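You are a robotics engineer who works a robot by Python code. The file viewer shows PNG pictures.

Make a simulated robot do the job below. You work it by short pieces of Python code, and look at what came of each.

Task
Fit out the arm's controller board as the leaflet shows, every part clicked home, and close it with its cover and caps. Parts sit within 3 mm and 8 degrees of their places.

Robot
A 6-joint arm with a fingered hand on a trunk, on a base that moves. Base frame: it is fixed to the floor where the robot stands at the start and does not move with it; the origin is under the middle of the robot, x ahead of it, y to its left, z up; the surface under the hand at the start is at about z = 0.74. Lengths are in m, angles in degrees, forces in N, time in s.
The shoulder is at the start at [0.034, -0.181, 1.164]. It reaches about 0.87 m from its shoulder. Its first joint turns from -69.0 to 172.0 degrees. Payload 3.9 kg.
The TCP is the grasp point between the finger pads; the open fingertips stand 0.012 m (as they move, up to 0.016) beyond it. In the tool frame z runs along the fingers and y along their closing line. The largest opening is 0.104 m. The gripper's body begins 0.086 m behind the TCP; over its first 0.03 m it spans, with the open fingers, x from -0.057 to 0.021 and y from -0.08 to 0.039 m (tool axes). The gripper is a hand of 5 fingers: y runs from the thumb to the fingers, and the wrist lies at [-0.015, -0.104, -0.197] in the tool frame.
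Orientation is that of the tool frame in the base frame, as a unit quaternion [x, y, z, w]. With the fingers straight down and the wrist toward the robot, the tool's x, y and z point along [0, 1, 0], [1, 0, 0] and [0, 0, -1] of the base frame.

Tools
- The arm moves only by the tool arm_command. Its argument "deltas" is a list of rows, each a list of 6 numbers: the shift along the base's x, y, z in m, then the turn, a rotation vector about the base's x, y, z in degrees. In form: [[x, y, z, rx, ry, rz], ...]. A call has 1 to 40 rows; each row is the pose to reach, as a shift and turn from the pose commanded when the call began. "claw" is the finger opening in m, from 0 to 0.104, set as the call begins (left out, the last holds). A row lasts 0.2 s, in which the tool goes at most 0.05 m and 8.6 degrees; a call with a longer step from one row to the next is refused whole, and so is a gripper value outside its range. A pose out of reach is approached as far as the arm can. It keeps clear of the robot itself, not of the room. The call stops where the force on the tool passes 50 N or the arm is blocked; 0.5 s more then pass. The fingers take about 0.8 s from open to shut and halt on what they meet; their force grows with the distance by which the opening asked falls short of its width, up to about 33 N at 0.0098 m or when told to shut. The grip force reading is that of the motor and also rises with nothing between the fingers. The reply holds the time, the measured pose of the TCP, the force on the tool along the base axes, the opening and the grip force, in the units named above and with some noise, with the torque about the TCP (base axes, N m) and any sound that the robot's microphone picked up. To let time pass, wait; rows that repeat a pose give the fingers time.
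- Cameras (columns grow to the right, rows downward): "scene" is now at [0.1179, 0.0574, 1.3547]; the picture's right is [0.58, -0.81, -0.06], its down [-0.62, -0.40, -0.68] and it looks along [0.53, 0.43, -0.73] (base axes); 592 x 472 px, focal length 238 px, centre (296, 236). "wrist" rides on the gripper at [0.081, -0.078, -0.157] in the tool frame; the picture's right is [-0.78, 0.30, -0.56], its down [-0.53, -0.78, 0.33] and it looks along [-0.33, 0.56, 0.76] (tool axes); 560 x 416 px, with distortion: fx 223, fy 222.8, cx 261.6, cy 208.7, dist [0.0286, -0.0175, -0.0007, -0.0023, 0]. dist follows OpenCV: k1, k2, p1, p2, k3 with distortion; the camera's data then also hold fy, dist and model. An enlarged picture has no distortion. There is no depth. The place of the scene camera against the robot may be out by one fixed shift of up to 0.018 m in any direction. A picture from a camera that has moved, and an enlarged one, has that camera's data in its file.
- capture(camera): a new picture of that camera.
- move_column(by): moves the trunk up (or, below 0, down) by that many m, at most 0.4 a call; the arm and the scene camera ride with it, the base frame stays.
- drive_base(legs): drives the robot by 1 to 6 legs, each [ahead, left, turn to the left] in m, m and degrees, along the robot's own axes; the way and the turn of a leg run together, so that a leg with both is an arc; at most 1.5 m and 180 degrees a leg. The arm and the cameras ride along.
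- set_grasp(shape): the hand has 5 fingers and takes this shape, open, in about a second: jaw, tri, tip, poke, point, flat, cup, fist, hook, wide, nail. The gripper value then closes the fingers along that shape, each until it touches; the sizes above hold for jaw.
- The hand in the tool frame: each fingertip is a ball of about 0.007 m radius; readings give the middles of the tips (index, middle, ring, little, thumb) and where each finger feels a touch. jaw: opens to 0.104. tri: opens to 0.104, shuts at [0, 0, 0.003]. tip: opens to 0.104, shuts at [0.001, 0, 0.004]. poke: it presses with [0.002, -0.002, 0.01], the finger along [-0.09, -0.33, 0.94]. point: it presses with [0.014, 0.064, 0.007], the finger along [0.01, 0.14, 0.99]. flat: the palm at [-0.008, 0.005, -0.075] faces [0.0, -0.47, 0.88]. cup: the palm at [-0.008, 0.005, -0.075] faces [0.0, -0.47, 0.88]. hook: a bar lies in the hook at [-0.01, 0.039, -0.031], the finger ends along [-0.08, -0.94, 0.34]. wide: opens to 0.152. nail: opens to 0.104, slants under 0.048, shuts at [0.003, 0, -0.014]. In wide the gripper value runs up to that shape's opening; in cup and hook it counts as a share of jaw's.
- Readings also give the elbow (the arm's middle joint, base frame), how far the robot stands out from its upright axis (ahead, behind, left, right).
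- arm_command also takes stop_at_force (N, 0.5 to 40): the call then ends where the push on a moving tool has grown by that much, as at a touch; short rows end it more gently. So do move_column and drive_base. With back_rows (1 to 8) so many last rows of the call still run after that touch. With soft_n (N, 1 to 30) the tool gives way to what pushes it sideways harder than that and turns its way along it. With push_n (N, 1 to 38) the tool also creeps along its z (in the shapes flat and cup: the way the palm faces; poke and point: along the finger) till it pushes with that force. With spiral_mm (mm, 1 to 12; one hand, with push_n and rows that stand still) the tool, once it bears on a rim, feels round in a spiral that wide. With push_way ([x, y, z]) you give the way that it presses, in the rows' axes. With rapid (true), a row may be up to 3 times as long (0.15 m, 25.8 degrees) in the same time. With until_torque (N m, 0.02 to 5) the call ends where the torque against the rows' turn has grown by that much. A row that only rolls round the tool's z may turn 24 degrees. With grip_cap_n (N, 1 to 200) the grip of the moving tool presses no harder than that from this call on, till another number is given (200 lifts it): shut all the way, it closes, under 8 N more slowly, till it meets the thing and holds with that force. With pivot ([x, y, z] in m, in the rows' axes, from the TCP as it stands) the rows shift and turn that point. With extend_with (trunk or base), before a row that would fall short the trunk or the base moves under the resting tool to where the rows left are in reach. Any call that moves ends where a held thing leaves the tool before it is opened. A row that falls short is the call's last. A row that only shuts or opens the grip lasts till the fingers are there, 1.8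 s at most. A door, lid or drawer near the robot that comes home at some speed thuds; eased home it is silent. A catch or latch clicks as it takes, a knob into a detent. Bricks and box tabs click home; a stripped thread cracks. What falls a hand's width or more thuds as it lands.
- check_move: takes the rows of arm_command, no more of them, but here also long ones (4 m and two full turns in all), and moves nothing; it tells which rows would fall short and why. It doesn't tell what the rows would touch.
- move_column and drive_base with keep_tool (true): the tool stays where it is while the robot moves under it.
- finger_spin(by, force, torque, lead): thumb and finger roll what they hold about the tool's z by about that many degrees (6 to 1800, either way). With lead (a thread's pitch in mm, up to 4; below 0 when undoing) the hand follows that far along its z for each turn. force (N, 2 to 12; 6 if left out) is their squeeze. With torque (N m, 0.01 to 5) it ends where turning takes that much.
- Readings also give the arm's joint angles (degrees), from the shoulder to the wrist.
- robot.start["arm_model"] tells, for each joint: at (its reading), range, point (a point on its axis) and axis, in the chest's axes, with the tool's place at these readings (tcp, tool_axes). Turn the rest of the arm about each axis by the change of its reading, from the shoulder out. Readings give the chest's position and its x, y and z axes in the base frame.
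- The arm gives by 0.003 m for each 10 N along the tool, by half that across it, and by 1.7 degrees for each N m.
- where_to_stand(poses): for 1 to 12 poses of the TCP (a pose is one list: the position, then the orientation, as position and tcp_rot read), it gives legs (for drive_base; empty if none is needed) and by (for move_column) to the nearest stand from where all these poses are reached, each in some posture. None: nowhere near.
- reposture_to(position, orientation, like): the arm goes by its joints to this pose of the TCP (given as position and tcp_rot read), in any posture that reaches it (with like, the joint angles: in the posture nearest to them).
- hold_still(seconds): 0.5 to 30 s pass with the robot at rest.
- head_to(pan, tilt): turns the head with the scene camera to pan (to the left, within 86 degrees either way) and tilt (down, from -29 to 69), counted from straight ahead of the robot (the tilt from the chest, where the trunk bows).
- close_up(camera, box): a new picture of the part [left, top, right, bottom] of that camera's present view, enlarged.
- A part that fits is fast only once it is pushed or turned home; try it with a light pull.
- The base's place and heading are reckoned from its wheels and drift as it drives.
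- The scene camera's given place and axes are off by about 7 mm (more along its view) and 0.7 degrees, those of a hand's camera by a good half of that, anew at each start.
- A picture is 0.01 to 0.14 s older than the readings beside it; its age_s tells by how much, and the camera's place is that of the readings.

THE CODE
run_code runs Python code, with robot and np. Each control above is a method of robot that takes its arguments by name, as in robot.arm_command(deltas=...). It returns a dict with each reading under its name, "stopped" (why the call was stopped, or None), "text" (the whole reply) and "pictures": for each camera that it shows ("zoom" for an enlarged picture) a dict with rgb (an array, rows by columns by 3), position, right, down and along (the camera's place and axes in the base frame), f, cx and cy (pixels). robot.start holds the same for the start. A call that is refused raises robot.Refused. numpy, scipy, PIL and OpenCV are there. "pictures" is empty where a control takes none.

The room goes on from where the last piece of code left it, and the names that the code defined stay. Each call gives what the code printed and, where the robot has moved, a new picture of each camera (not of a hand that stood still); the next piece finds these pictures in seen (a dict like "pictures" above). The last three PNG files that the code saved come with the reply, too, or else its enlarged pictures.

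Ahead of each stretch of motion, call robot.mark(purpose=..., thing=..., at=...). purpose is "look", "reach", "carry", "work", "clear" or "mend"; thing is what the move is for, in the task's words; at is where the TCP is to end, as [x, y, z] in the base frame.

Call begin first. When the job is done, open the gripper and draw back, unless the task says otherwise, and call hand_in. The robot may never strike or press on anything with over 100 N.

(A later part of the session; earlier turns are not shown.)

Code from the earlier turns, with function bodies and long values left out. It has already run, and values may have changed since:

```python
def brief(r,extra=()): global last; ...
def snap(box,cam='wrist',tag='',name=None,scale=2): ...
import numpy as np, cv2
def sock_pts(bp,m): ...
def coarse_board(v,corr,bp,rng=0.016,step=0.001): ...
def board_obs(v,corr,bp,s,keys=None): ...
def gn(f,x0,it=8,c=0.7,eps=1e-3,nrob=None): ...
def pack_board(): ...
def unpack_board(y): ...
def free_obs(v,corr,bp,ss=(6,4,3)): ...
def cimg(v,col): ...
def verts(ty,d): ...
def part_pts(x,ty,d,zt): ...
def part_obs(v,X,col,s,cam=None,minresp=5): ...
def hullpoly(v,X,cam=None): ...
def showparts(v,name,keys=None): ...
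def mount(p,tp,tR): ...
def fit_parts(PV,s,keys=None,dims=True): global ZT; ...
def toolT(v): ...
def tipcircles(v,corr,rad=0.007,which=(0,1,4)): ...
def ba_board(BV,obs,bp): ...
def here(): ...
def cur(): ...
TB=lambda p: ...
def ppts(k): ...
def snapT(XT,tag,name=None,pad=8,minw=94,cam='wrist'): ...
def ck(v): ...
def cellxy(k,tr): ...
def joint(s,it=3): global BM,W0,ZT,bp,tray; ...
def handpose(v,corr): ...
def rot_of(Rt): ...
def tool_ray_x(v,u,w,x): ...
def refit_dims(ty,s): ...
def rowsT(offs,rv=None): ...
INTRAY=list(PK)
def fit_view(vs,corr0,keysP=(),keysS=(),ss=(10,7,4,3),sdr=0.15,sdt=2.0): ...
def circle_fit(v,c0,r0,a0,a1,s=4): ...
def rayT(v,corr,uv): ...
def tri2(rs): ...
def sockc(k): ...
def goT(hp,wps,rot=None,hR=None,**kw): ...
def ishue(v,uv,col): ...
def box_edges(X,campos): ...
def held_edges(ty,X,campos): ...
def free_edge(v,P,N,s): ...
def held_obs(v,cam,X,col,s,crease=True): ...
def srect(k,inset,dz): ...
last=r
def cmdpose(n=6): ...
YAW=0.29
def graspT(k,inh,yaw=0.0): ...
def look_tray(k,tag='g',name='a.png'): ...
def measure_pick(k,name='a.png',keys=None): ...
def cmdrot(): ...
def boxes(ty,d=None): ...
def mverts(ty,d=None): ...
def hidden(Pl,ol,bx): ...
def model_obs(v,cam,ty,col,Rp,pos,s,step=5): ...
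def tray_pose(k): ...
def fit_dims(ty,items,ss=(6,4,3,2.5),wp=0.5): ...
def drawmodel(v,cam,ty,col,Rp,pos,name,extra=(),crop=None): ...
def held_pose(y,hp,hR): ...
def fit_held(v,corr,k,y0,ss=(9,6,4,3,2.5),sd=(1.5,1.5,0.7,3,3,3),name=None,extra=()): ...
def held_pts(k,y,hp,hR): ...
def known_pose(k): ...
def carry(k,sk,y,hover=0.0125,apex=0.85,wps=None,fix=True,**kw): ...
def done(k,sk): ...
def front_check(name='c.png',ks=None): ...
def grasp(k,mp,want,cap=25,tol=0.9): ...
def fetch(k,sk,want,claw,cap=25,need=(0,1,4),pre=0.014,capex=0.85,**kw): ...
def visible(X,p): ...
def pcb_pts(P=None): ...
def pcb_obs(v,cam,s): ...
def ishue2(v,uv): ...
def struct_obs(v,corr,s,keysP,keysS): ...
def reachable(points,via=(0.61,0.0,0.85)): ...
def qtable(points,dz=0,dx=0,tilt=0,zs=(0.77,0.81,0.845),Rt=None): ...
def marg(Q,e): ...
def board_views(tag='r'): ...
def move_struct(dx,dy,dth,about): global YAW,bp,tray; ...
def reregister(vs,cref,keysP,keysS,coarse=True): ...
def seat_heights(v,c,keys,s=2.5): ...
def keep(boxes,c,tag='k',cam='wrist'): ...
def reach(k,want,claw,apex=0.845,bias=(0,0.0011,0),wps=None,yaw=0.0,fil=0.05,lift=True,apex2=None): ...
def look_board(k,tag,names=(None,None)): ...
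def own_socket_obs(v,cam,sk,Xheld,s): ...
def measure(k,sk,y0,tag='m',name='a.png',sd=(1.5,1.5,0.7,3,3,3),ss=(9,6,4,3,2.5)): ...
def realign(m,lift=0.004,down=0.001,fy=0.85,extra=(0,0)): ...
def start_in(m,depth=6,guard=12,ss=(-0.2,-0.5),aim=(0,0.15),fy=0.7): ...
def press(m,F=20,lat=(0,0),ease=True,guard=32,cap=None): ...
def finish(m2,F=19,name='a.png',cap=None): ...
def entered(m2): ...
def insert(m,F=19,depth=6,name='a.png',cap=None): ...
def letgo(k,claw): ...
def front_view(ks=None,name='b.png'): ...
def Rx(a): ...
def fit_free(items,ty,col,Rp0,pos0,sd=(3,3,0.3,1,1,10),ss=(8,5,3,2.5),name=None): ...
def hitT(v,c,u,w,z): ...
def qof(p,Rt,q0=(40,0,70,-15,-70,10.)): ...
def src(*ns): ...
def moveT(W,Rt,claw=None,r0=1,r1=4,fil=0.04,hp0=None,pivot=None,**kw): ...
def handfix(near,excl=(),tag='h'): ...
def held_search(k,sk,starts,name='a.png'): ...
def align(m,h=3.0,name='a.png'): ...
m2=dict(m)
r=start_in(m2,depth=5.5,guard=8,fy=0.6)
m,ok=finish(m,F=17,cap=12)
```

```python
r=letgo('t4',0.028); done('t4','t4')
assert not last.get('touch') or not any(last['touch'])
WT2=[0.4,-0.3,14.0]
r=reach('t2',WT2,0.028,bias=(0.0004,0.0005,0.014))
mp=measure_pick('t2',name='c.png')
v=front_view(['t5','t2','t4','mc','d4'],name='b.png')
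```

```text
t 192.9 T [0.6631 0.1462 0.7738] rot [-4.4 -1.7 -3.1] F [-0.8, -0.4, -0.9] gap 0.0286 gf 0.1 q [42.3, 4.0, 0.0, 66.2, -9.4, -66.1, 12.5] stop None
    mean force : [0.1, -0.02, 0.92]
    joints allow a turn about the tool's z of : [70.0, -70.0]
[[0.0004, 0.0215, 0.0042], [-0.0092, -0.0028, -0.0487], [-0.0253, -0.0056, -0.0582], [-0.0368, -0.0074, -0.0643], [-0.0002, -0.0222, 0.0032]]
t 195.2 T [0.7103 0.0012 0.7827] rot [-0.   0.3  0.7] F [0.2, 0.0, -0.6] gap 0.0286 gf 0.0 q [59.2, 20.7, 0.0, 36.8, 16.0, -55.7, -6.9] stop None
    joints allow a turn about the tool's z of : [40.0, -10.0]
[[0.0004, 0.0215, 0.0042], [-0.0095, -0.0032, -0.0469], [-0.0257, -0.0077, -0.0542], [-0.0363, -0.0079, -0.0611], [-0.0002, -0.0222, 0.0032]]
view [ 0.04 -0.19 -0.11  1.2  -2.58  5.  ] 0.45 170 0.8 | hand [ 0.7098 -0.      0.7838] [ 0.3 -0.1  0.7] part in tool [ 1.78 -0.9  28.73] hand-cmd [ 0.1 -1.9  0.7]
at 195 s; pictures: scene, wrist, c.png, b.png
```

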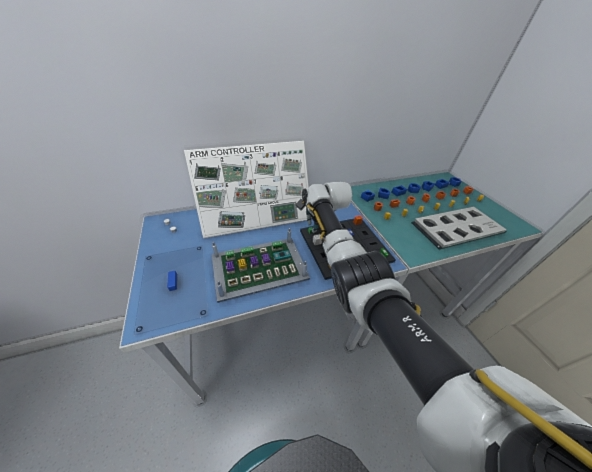

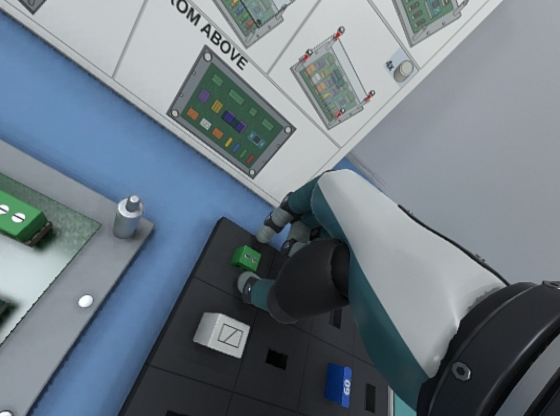

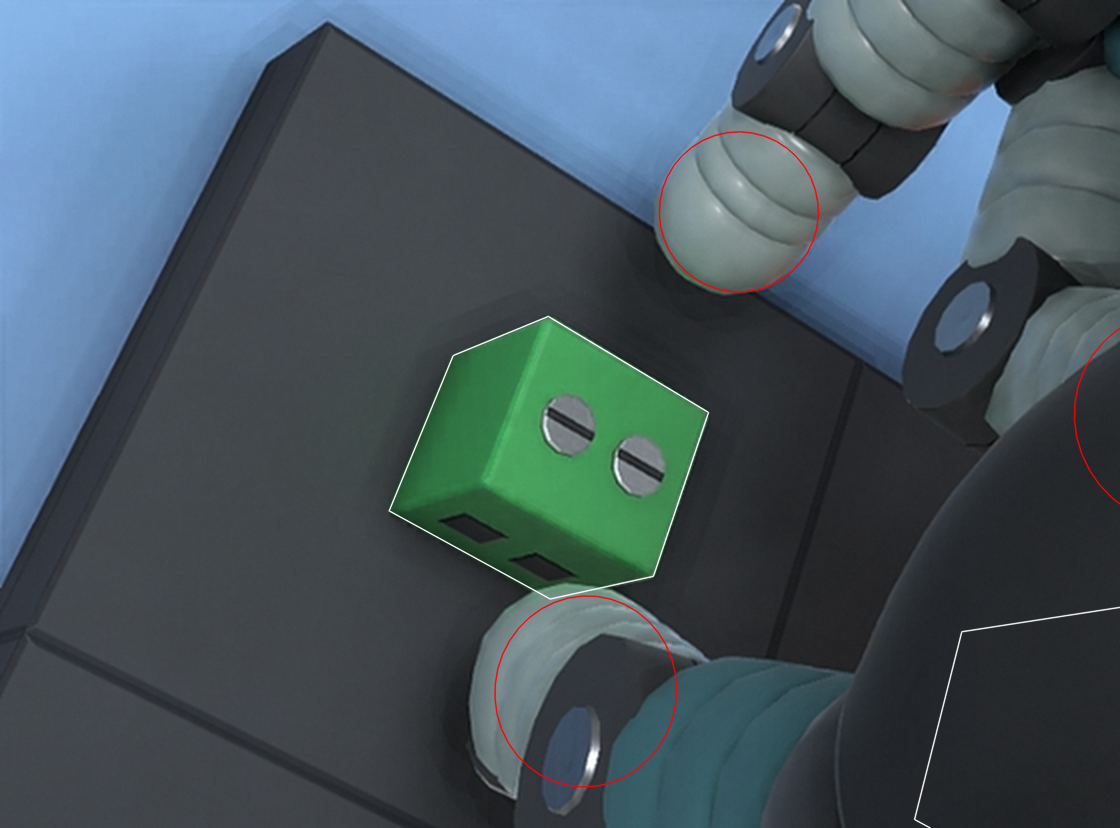

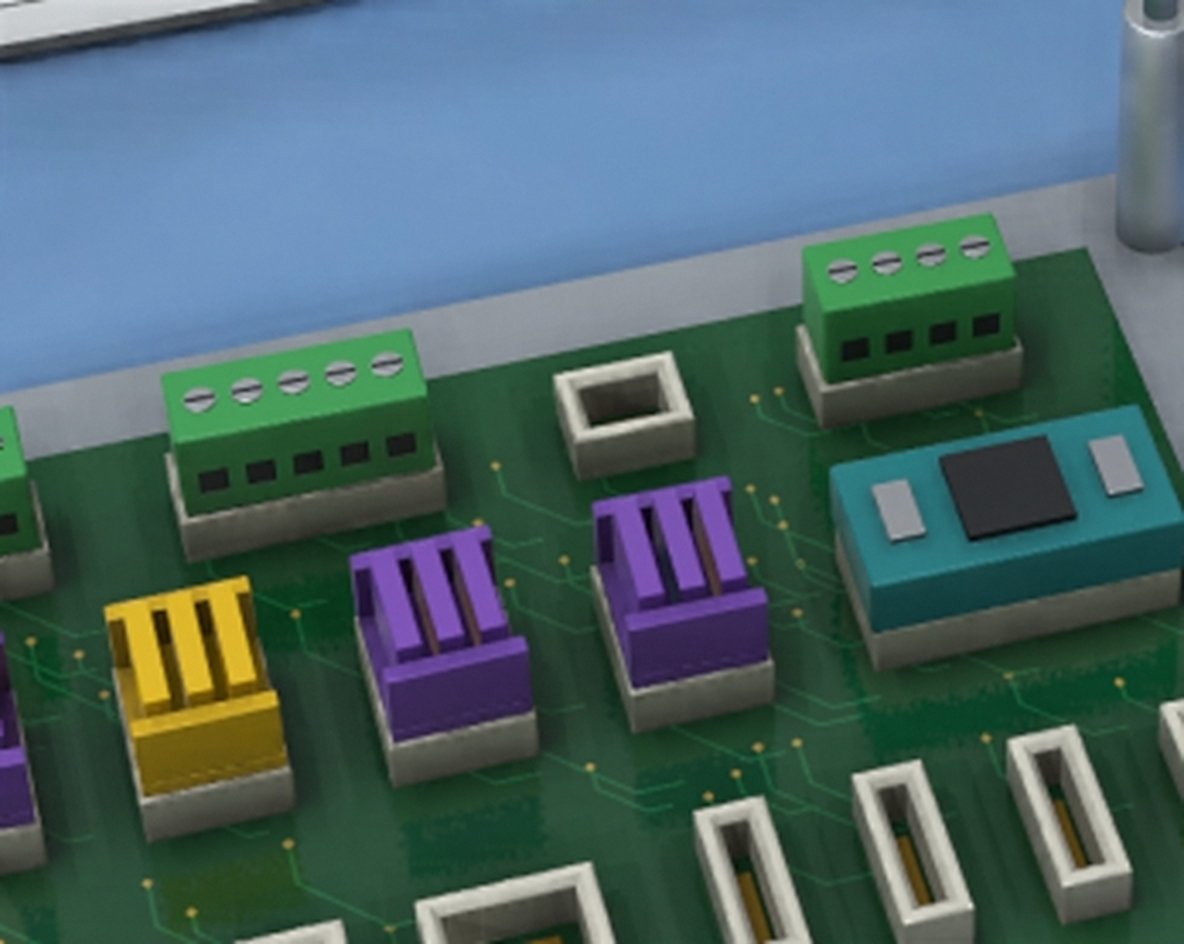

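```python
def grasp(k,mp,want,cap=25,tol=0.9):
    d=mp['hR']@(mp['inh']-np.array(want))*1e-3
    if abs(d[2])>0.004:
        n=int(np.ceil(-d[2]/0.005)); offs=[[d[0],d[1],d[2]*f] for f in np.linspace(0,1,n+1)[1:]]
        r=robot.arm_command(deltas=rowsT(offs))
    elif np.abs(d[:2]).max()>tol*1e-3 or abs(d[2])>1.6e-3:
        print('shift',(d*1e3).round(1)); r=robot.arm_command(deltas=rowsT([d]))
    r=robot.arm_command(deltas=[[0.0]*6]*3,claw=0.0,grip_cap_n=cap); brief(r); print(r['fingertips'])
    m=measure_pick(k,name=None,keys=[j for j in INTRAY if j!=k] if len(INTRAY)>3 else INTRAY)
    y0=np.r_[m['inh'],0,0,YAW-rot_of(m['hR'])[2]]
    y,e,n,sg=fit_held(m['vs'][0],m['c'],k,y0,name='b.png',sd=(1.0,1.0,0.2,2,2,2),ss=(6,4,3,2.5))
    print('   held fit',y.round(2),'diff',(y-y0).round(2),round(e,2),n)
    m.update(y0=y0,y=y); return m
mg=grasp('t2',mp,WT2,cap=11)
t=last.get('touch'); assert t and t[0] and t[4], t
r=carry('t2','t2',mg['y'],apex=0.85); print(r['fingertips'])
m=measure('t2','t2',mg['y'],sd=(2,2,1,5,4,4),ss=(12,9,6,4,3,2.5))
```

```text
t 198.8 T [0.7101 0.0027 0.7679] rot [-0.   0.3  0.7] F [0.3, 0.5, -0.2] gap 0.0118 gf 11.0 q [59.3, 20.2, 0.0, 33.8, 15.9, -52.9, -7.4] stop None
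    mean force : [-0.09, -0.1, -0.1]
    touch : [[0.0006, 0.009, 0.0048], None, None, None, [0.0, -0.0074, 0.0029]]
    joints allow a turn about the tool's z of : [40.0, -10.0]
[[0.0024, 0.0132, 0.0036], [-0.0079, -0.0029, -0.0558], [-0.0247, -0.0066, -0.064], [-0.0356, -0.007, -0.0693], [-0.0007, -0.012, 0.0037]]
view [-0.53 -0.21  0.09  1.49 -4.18  7.49] 0.38 111 0.89 | hand [0.7085 0.0008 0.767 ] [0.1 0.3 0.2] part in tool [ 1.05  0.43 11.84] hand-cmd [-0.4 -2.8 -1.6]
   held fit [ 0.56 -0.36 11.83 -0.83  1.33  3.66] diff [-0.49 -0.79 -0.01 -0.83  1.33  3.19] 0.2 100
t 202.1 T [0.6593 0.1952 0.7861] rot [ 0.9 -1.2 -3. ] F [-0.4, 0.7, 0.5] gap 0.0113 gf 11.3 q [43.1, 0.4, 0.0, 68.0, -8.5, -68.5, 14.9] stop None
    touch : [[0.0008, 0.0093, 0.004], None, None, None, [0.0005, -0.007, 0.0027]]
    joints allow a turn about the tool's z of : [70.0, -70.0]
[[-0.0007, 0.013, 0.0041], [-0.0077, -0.0025, -0.0583], [-0.0253, -0.0038, -0.0649], [-0.0365, -0.0058, -0.0697], [0.0007, -0.0118, 0.0028]]
view [-0.47  0.02 -0.58  0.08 -4.44  5.72] 0.77 1719 0.62 | hand [0.6587 0.194  0.786 ] [ 0.5 -1.  -2.8] hand-cmd [-1.2 -0.7 -0.3] own rim [-0.05  0.2 ] 21
   held [ 0.66 -0.08 12.73  2.85  1.74 -0.93] 0.36 102 | body-socket [-0.89 -0.56 11.27] plug [-0.97 -0.07  3.28] tilt [ 3.4  0.7 -4.4]
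at 202 s; pictures: scene, wrist, b.png, a.png
```

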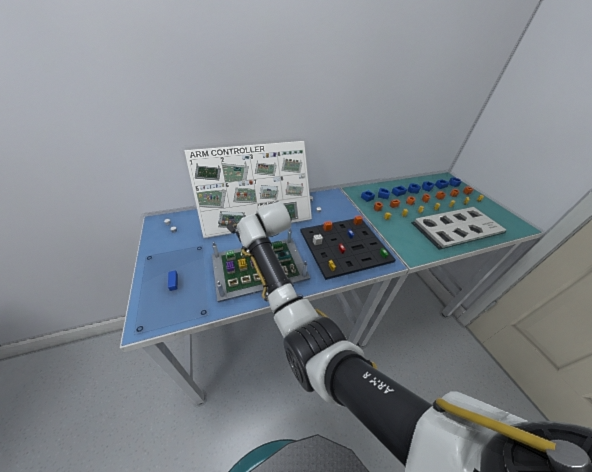

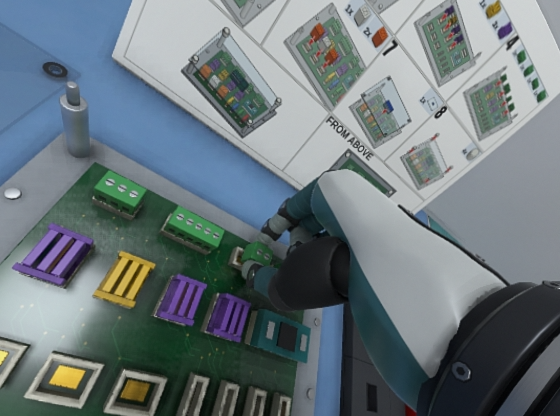

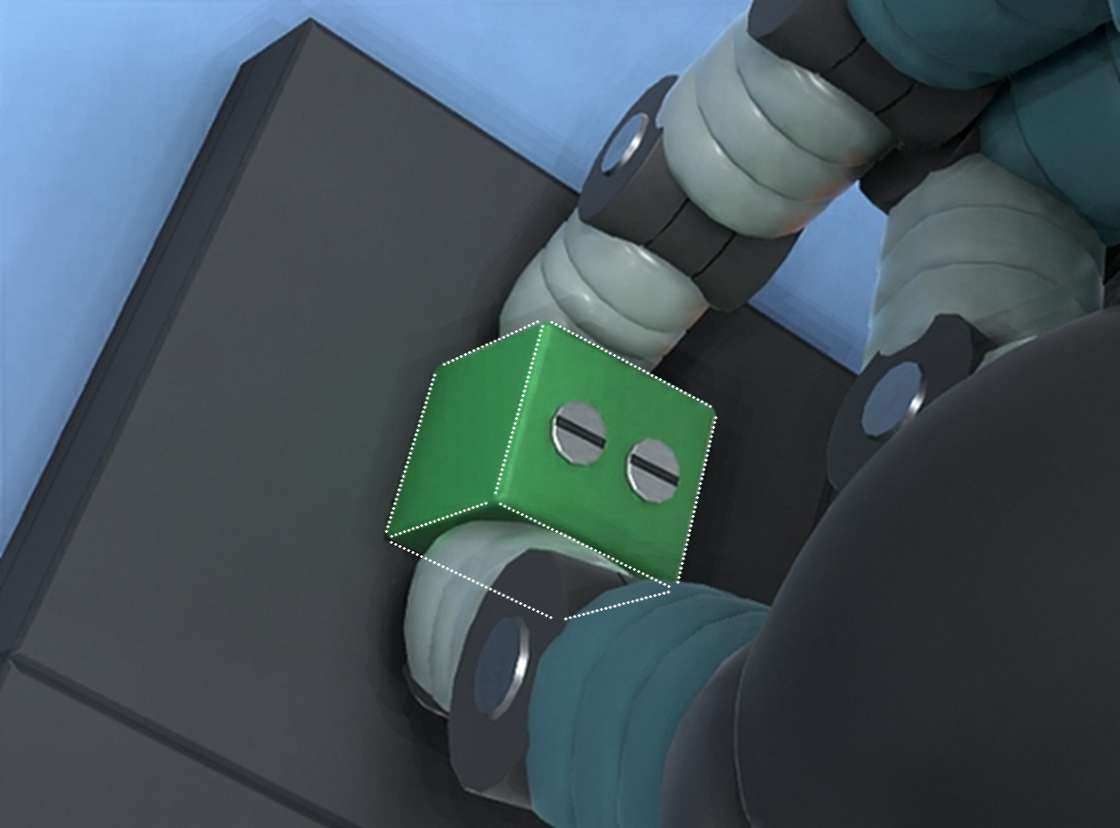

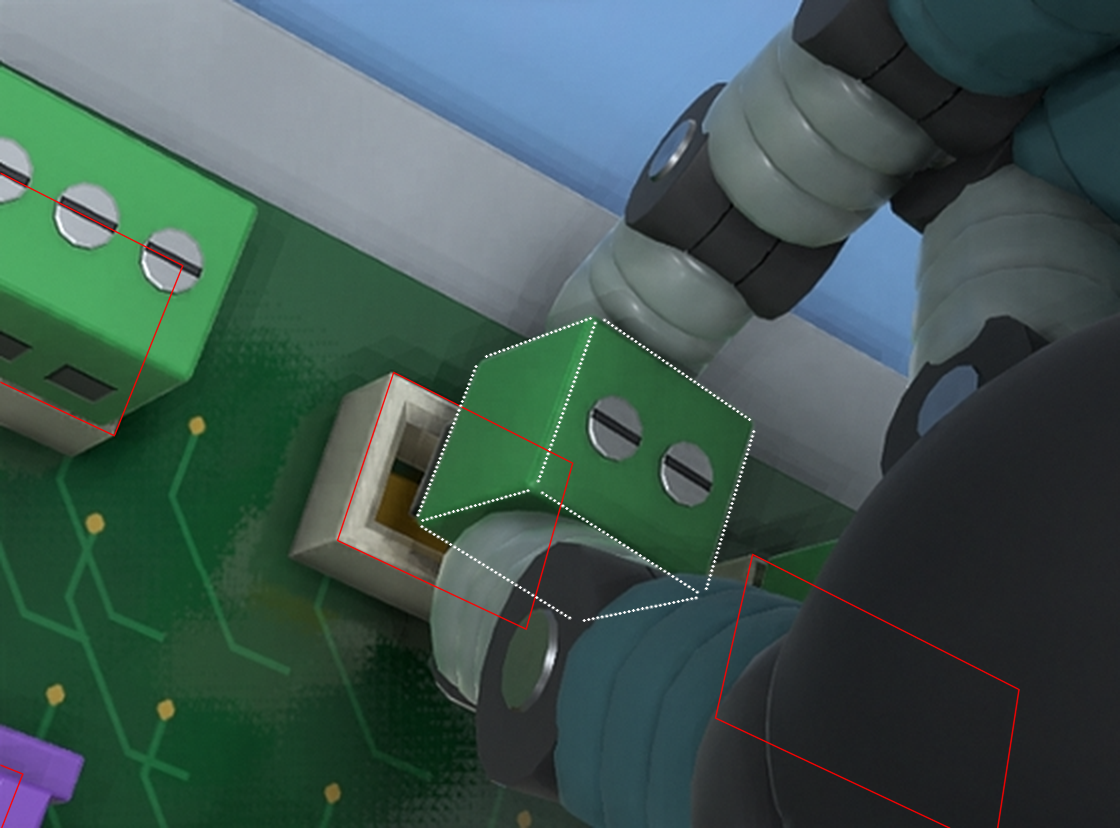

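```python
SDT=(2,2,1,4,3,4)
def insert_tip(m,F=17,cap=12,depth=5.5,fy=0.7,**kw):
    r=start_in(m,depth=depth,guard=8,fy=fy,**kw)
    m2=measure(m['k'],m['sk'],m['y'],sd=SDT,name='c.png',ss=(10,7,5,3,2.5))
    if not entered(m2): print('NOT ENTERED'); return m2,False
    return finish(m2,F,'a.png',cap)
m,ok=insert_tip(m)
```

```text
t 203.6 T [0.6609 0.1959 0.7768] rot [-2.5 -1.4  0.2] F [-1.2, 0.4, 0.3] gap 0.011 gf 11.3 q [43.2, -0.3, 0.0, 65.9, -10.0, -66.5, 11.3] stop None
    touch : [[0.0001, 0.0093, 0.0038], None, None, None, [-0.0002, -0.0073, 0.003]]
    joints allow a turn about the tool's z of : [70.0, -70.0]
F table [-1.   0.7  0.3]
view [-0.38 -0.07 -0.56  0.56 -4.54  5.46] 0.81 1679 0.58 | hand [0.66   0.1951 0.7768] [-2.7 -1.2  0.3] hand-cmd [-0.3 -0.8 -0.7] own rim [0.01 0.28] 17
   held [ 0.67  0.01 13.25  5.4   2.33  0.26] 0.35 102 | body-socket [ 0.53 -0.22  1.5 ] plug [ 0.37  0.16 -6.49] tilt [ 2.7  1.2 -0.1]
t 205.9 T [0.661  0.1957 0.7762] rot [-2.4 -1.5  0.2] F [0.5, 0.5, 1.8] gap 0.0136 gf 11.6 q [43.1, -0.3, 0.0, 65.6, -10.2, -66.0, 11.5] stop None
    touch : [[0.0012, 0.0081, 0.0031], None, None, None, [0.0, -0.0072, 0.0021]]
    joints allow a turn about the tool's z of : [70.0, -70.0]
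    heard : snap
F table [0.6 0.3 1.8]
view [-0.38  0.01 -0.55 -0.05 -5.01  6.26] 0.73 1671 0.62 | hand [0.6601 0.1952 0.7749] [-2.7 -1.4  0.3] hand-cmd [-0.1 -0.8  0.6] own rim [-0.    0.29] 12
   held [ 0.5  -0.2  13.01  5.1   2.23  1.32] 0.29 108 | body-socket [ 0.49 -0.22 -0.19] plug [ 0.36  0.11 -8.18] tilt [2.4 0.9 0.9]
HOME
at 206 s; pictures: scene, wrist, c.png, a.png
```

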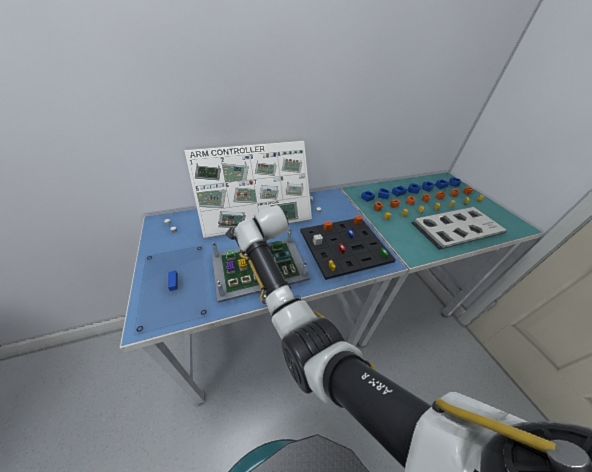

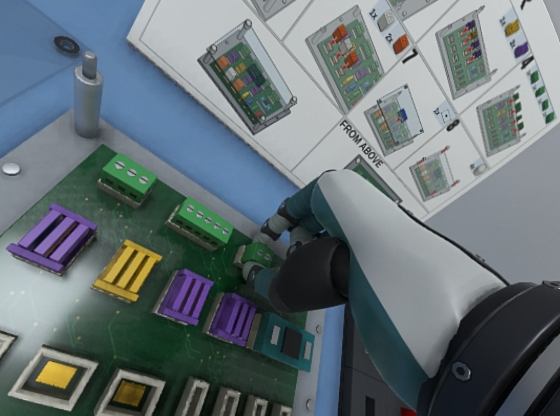

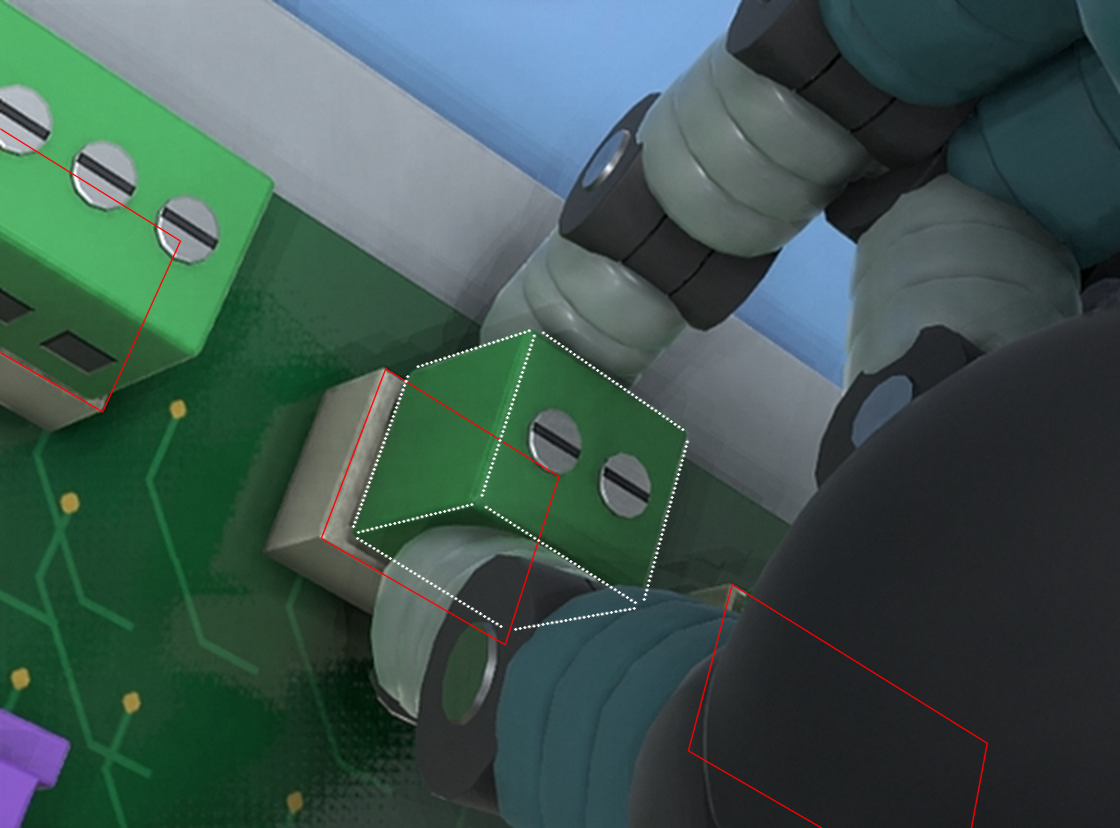

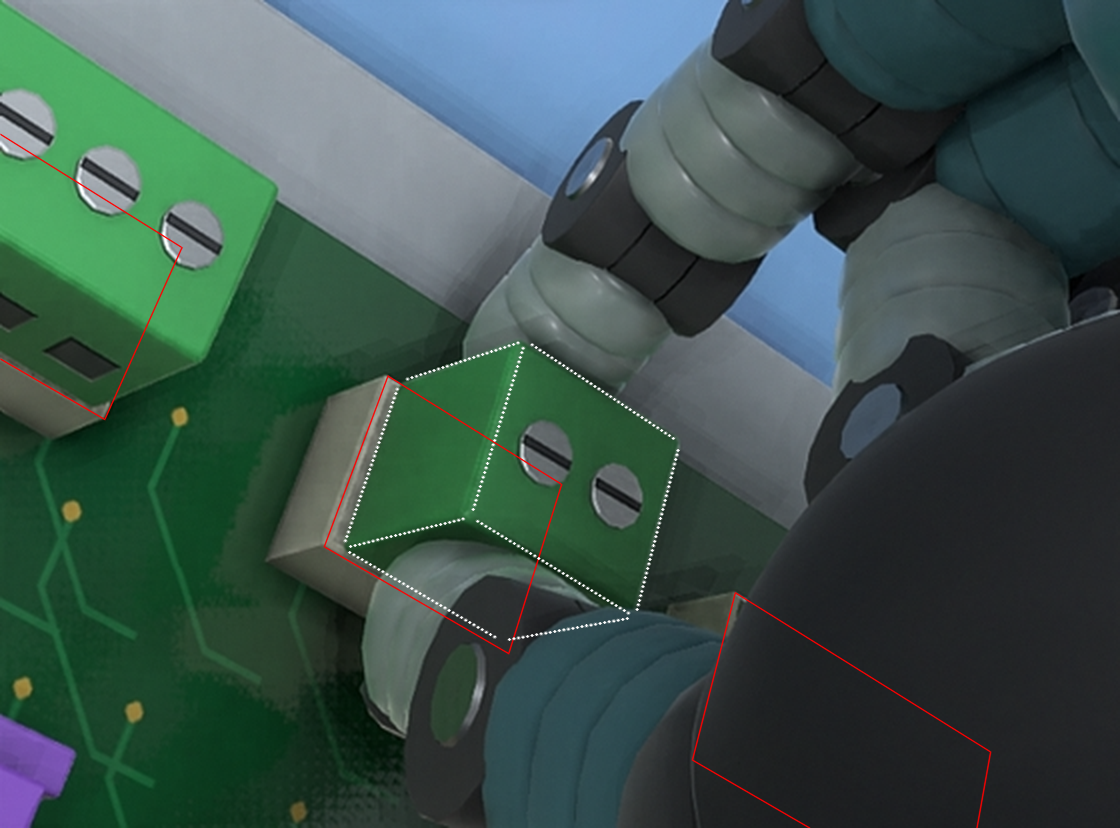

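```python
r=letgo('t2',0.028); done('t2','t2')
assert not last.get('touch') or not any(last['touch'])
WF=[0.4,-0.2,14.0]
r=reach('fr',WF,0.040,bias=(0.0004,0.001,0.016))
mp=measure_pick('fr',name='c.png')
v=front_view(['t3','t5','t2','t4','mc','f4'],name='b.png')
```

```text
t 207.2 T [0.6604 0.1952 0.7734] rot [-2.5 -1.4  0.1] F [-0.6, 0.3, -0.2] gap 0.0291 gf 0.1 q [43.0, -0.4, 0.0, 65.6, -10.2, -66.0, 11.5] stop None
    mean force : [0.01, 0.04, 1.0]
    joints allow a turn about the tool's z of : [70.0, -70.0]
[[-0.0009, 0.0225, 0.0041], [-0.009, -0.0028, -0.0504], [-0.0246, -0.0077, -0.0584], [-0.0356, -0.009, -0.0618], [0.0001, -0.022, 0.0023]]
t 210.1 T [ 0.5886 -0.066   0.7855] rot [-0.3 -0.   0.7] F [-0.9, 0.3, 0.1] gap 0.0395 gf 0.1 q [25.4, 38.1, 0.0, 82.7, 32.4, -67.4, 6.3] stop None
    joints allow a turn about the tool's z of : [110.0, -60.0]
[[-0.0001, 0.0269, 0.0038], [-0.0092, -0.0024, -0.0473], [-0.0253, -0.0079, -0.0548], [-0.0356, -0.009, -0.0618], [-0.0002, -0.0281, 0.0036]]
view [-0.23  0.2  -0.39  0.31 -4.5   6.31] 0.73 419 0.66 | hand [ 0.5891 -0.0666  0.7856] [-0.6 -0.2  0.7] part in tool [ 1.33  0.5  30.42] hand-cmd [-1.3 -1.6  0.1]
at 210 s; pictures: scene, wrist, c.png, b.png
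```

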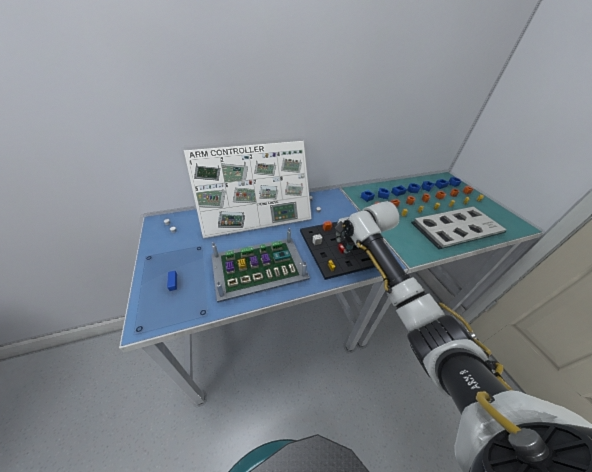

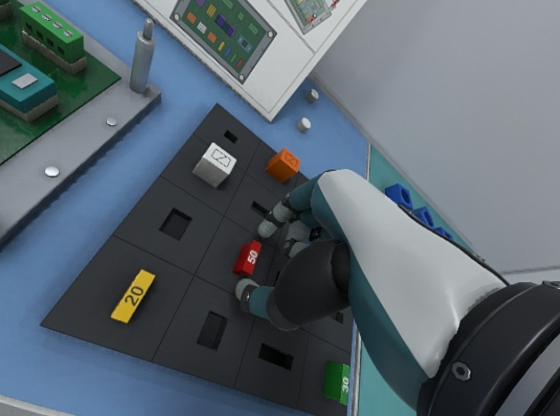

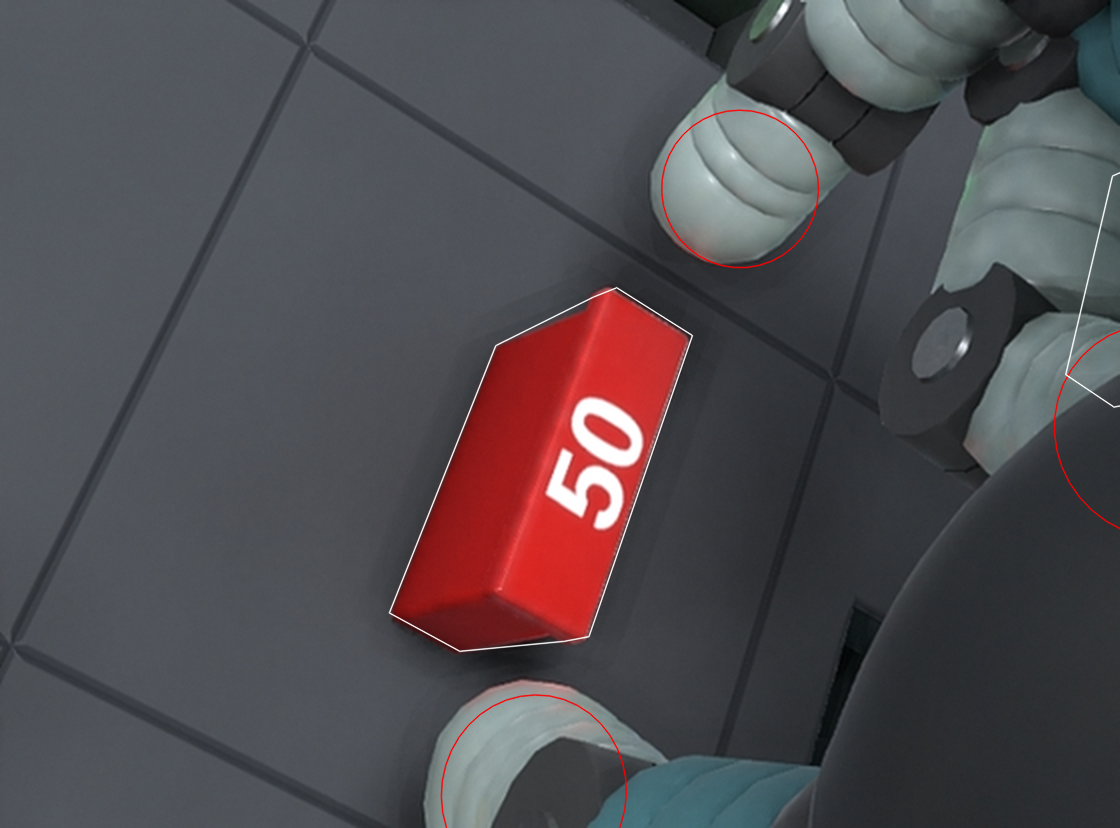

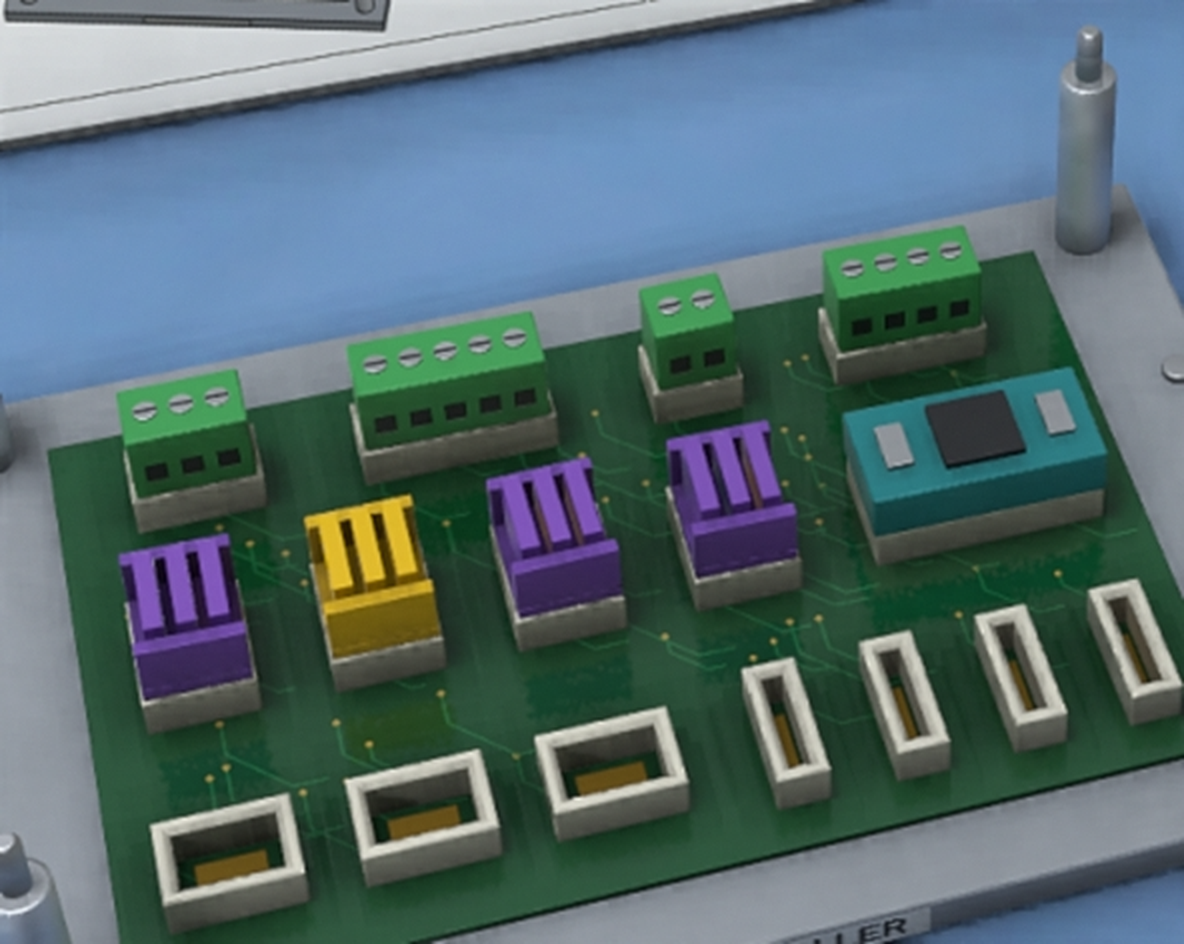

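```python
z=snap([194,182,258,212],cam='scene',name='a.png')
z=snap([262,196,312,228],cam='scene',name='b.png')
z=snap([165,0,285,90],cam='wrist',name='c.png')
```

```text
at 210 s; pictures: a.png, b.png, c.png
```

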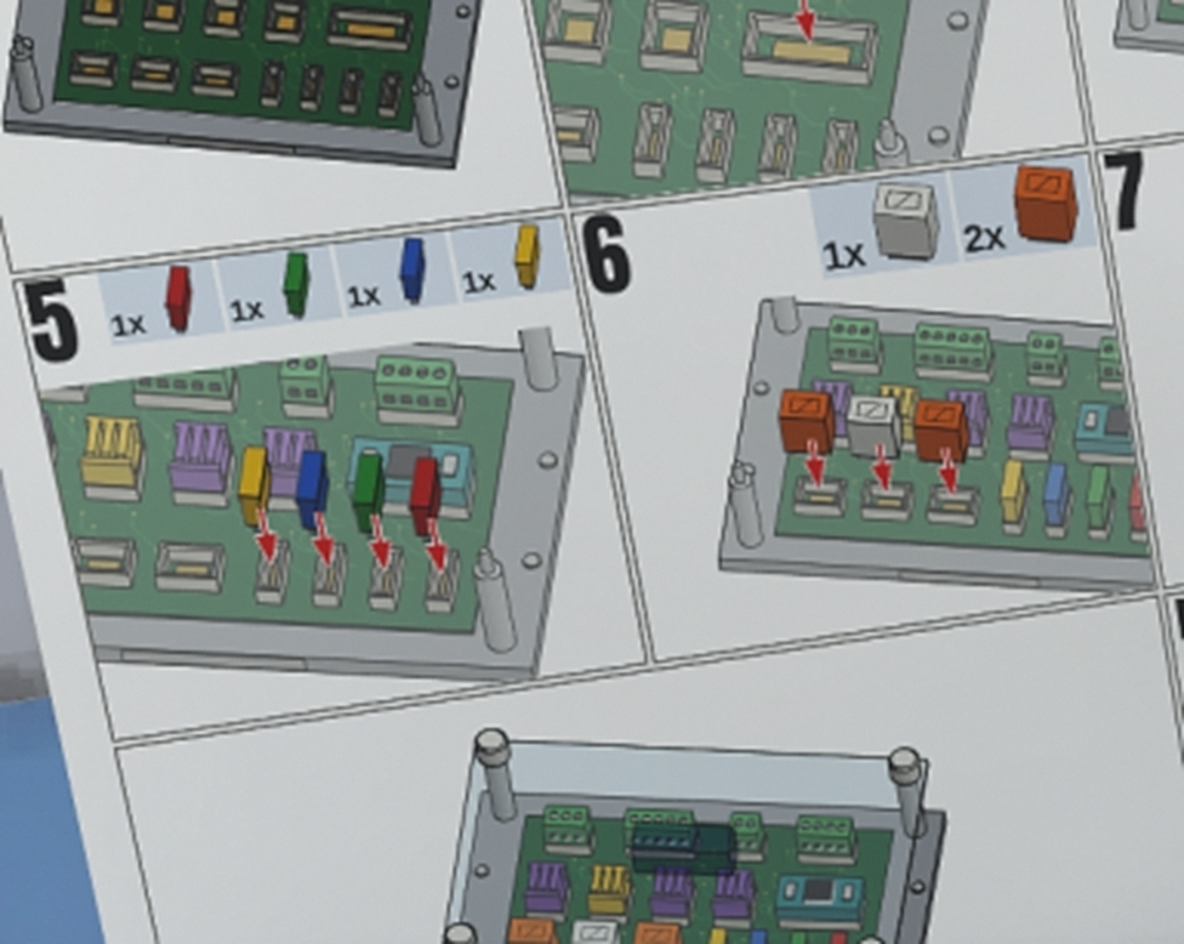

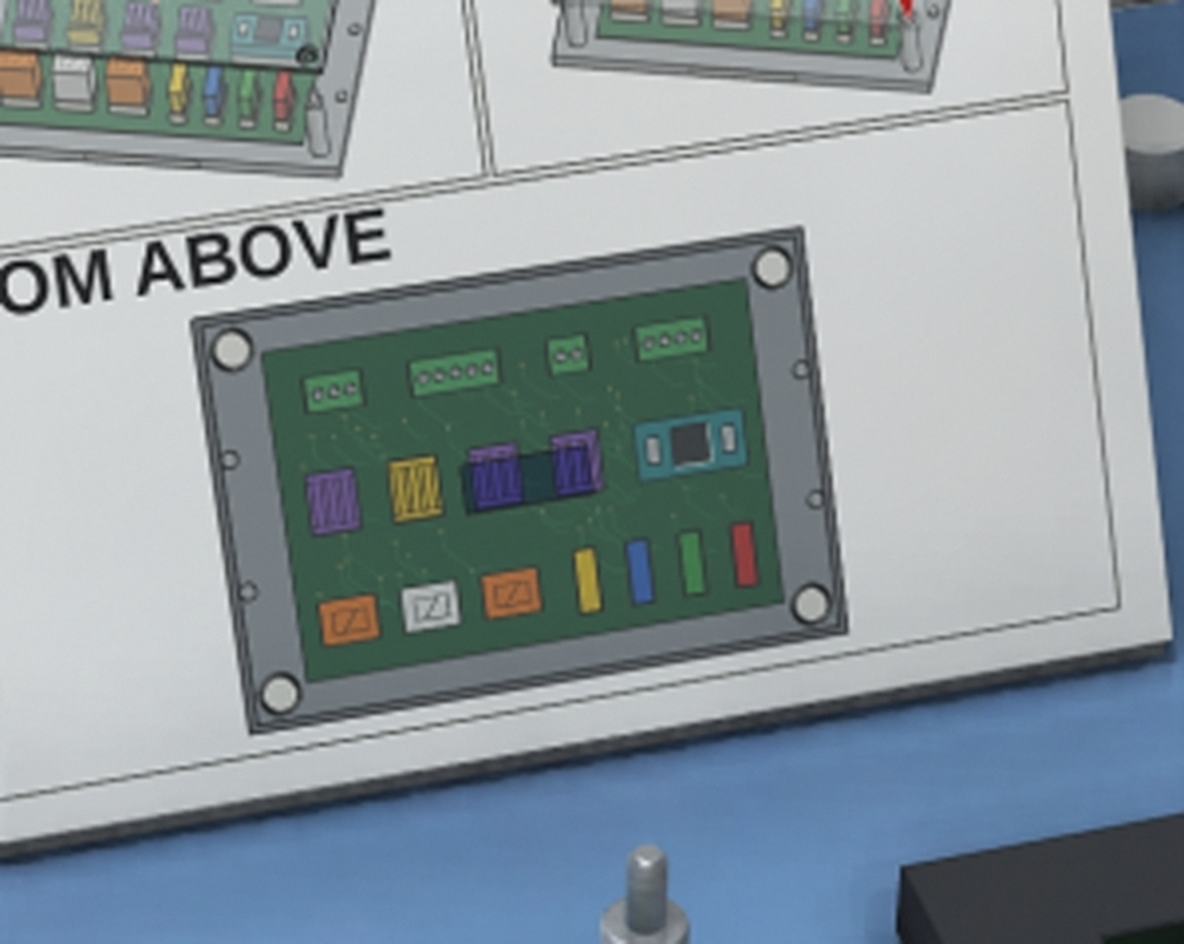

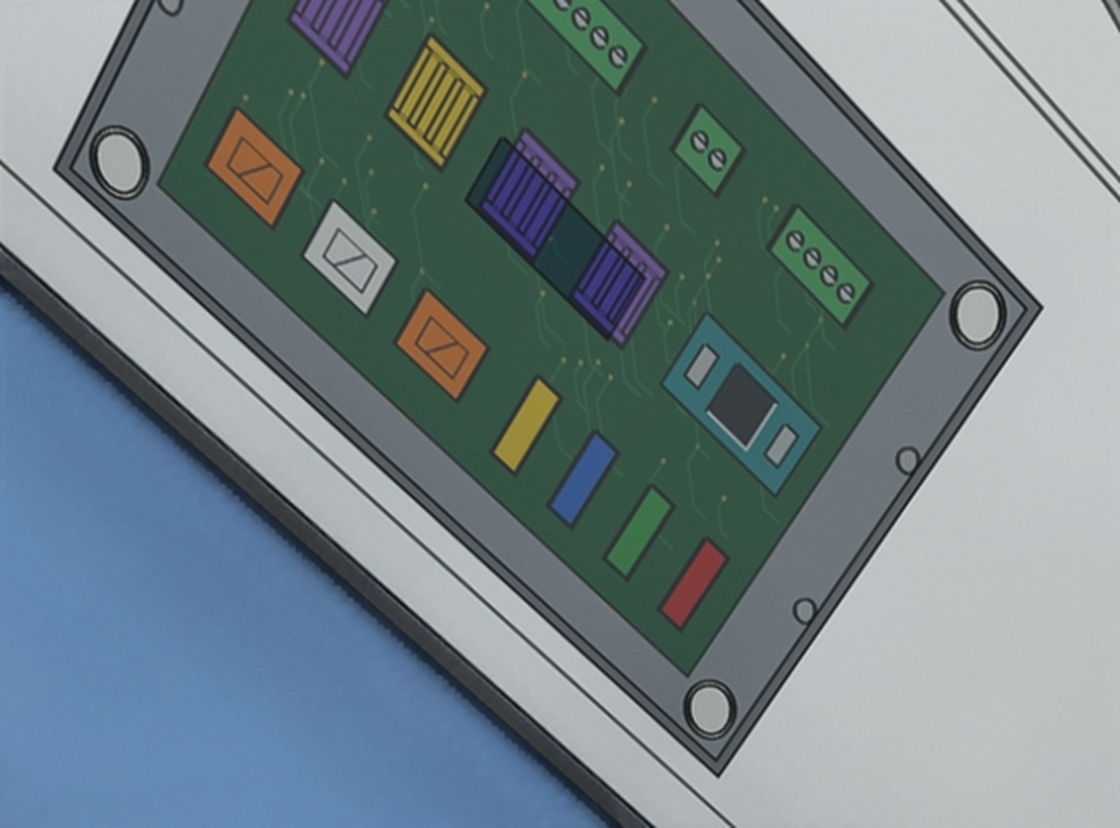

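```python
mg=grasp('fr',mp,WF,cap=11)
```

```text
t 213.1 T [ 0.5924 -0.0637  0.7691] rot [-0.2  0.   0.7] F [0.4, -0.6, 0.0] gap 0.0215 gf 11.8 q [25.7, 36.6, 0.0, 80.1, 31.5, -65.3, 5.0] stop None
    mean force : [-0.16, 0.09, 0.19]
    touch : [[-0.0006, 0.0132, 0.0042], None, None, None, [-0.0004, -0.0148, 0.0023]]
    joints allow a turn about the tool's z of : [110.0, -60.0]
[[0.0, 0.0169, 0.0045], [-0.0093, -0.0025, -0.0553], [-0.0253, -0.0069, -0.063], [-0.036, -0.0073, -0.0687], [-0.0005, -0.021, 0.0028]]
view [ 0.22  0.2  -0.23 -1.17 -2.57  7.08] 0.5 349 0.71 | hand [ 0.5918 -0.0658  0.7678] [-0.3 -0.7  0.8] part in tool [ 0.32 -2.29 12.67] hand-cmd [ 0.5 -1.8 -1.4]
   held fit [ 0.22 -2.9  12.67 -0.64 -0.11 -0.14] diff [-0.1  -0.61  0.   -0.64 -0.11 -0.02] 0.12 113
at 213 s; pictures: scene, wrist, b.png
```

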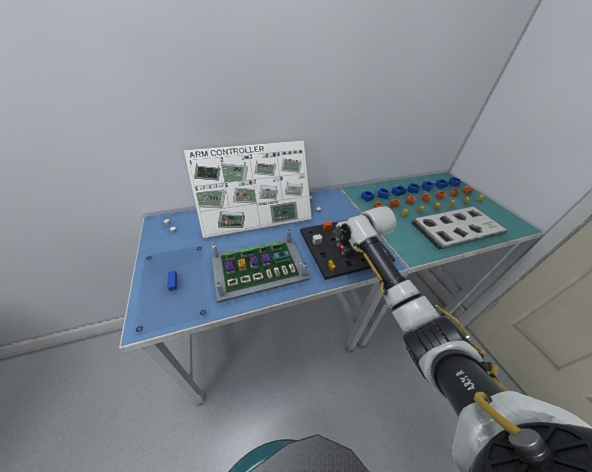

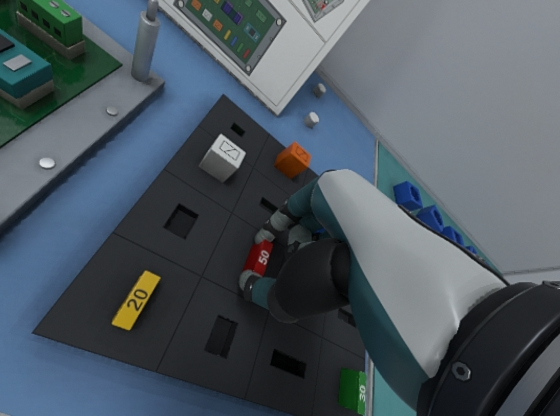

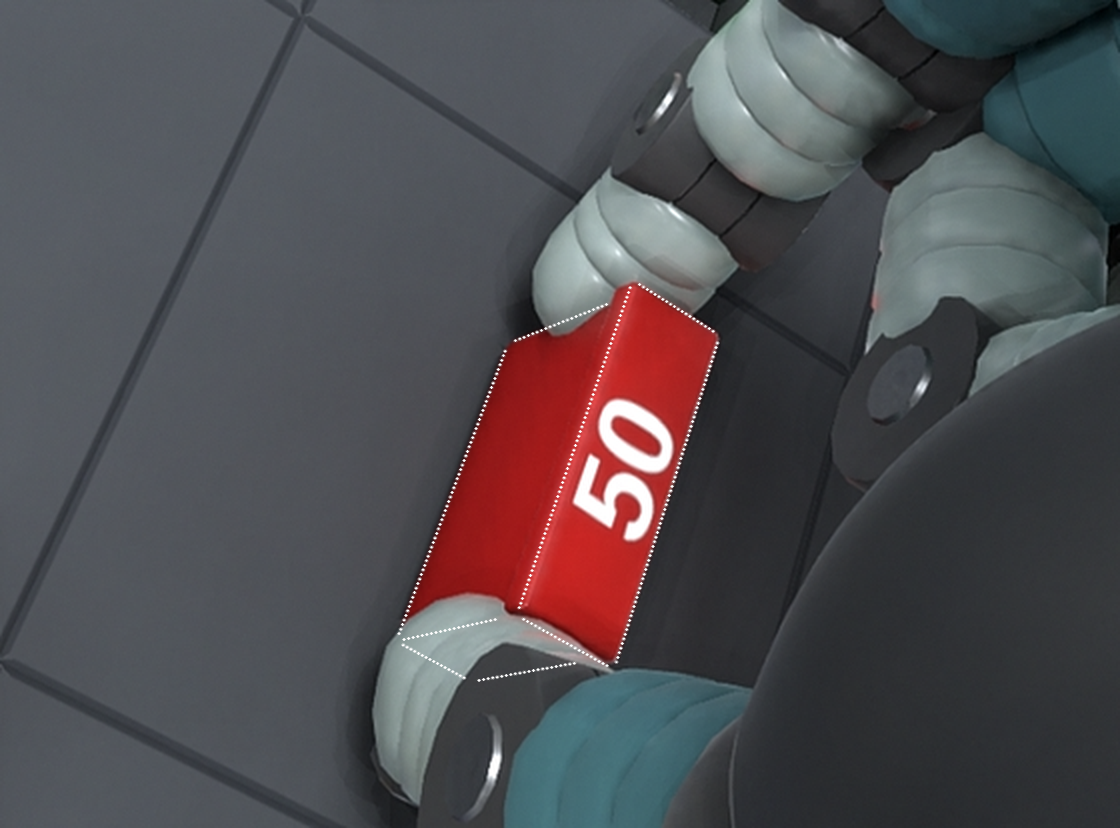

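```python
y=mg['y']*[1,0.7,1,0.5,0.5,0.5]
r=carry('fr','f4',y,apex=0.85); print(r['fingertips'])
m=measure('fr','f4',mg['y'],sd=SDT,ss=(12,9,6,4,3,2.5))
```

```text
t 215.7 T [0.5592 0.1234 0.7876] rot [0.5 0.2 0.5] F [0.3, 0.2, 0.4] gap 0.0214 gf 11.0 q [24.6, 10.7, 0.0, 98.2, 4.0, -81.2, 11.4] stop None
    touch : [[0.0, 0.0139, 0.0033], None, None, None, [-0.0002, -0.0159, 0.0031]]
    joints allow a turn about the tool's z of : [120.0, -120.0]
[[0.0, 0.0169, 0.0045], [-0.009, -0.0024, -0.0589], [-0.025, -0.0042, -0.0655], [-0.0373, -0.0061, -0.0711], [0.0004, -0.0199, 0.003]]
view [-0.29 -0.06 -0.34  0.3  -3.37  5.1 ] 0.17 720 1.0 | hand [0.5584 0.1219 0.7876] [0.3 0.2 0.7] hand-cmd [-1.1 -0.4  0.6] own rim [0.05 0.02] 29
   held [ 0.25 -2.94 12.58 -1.43 -0.01  0.06] 0.15 112 | body-socket [-2.08 -0.89 13.01] plug [-2.11 -1.05  5.02] tilt [-1.2  0.2  0. ]
at 216 s; pictures: scene, wrist, a.png
```

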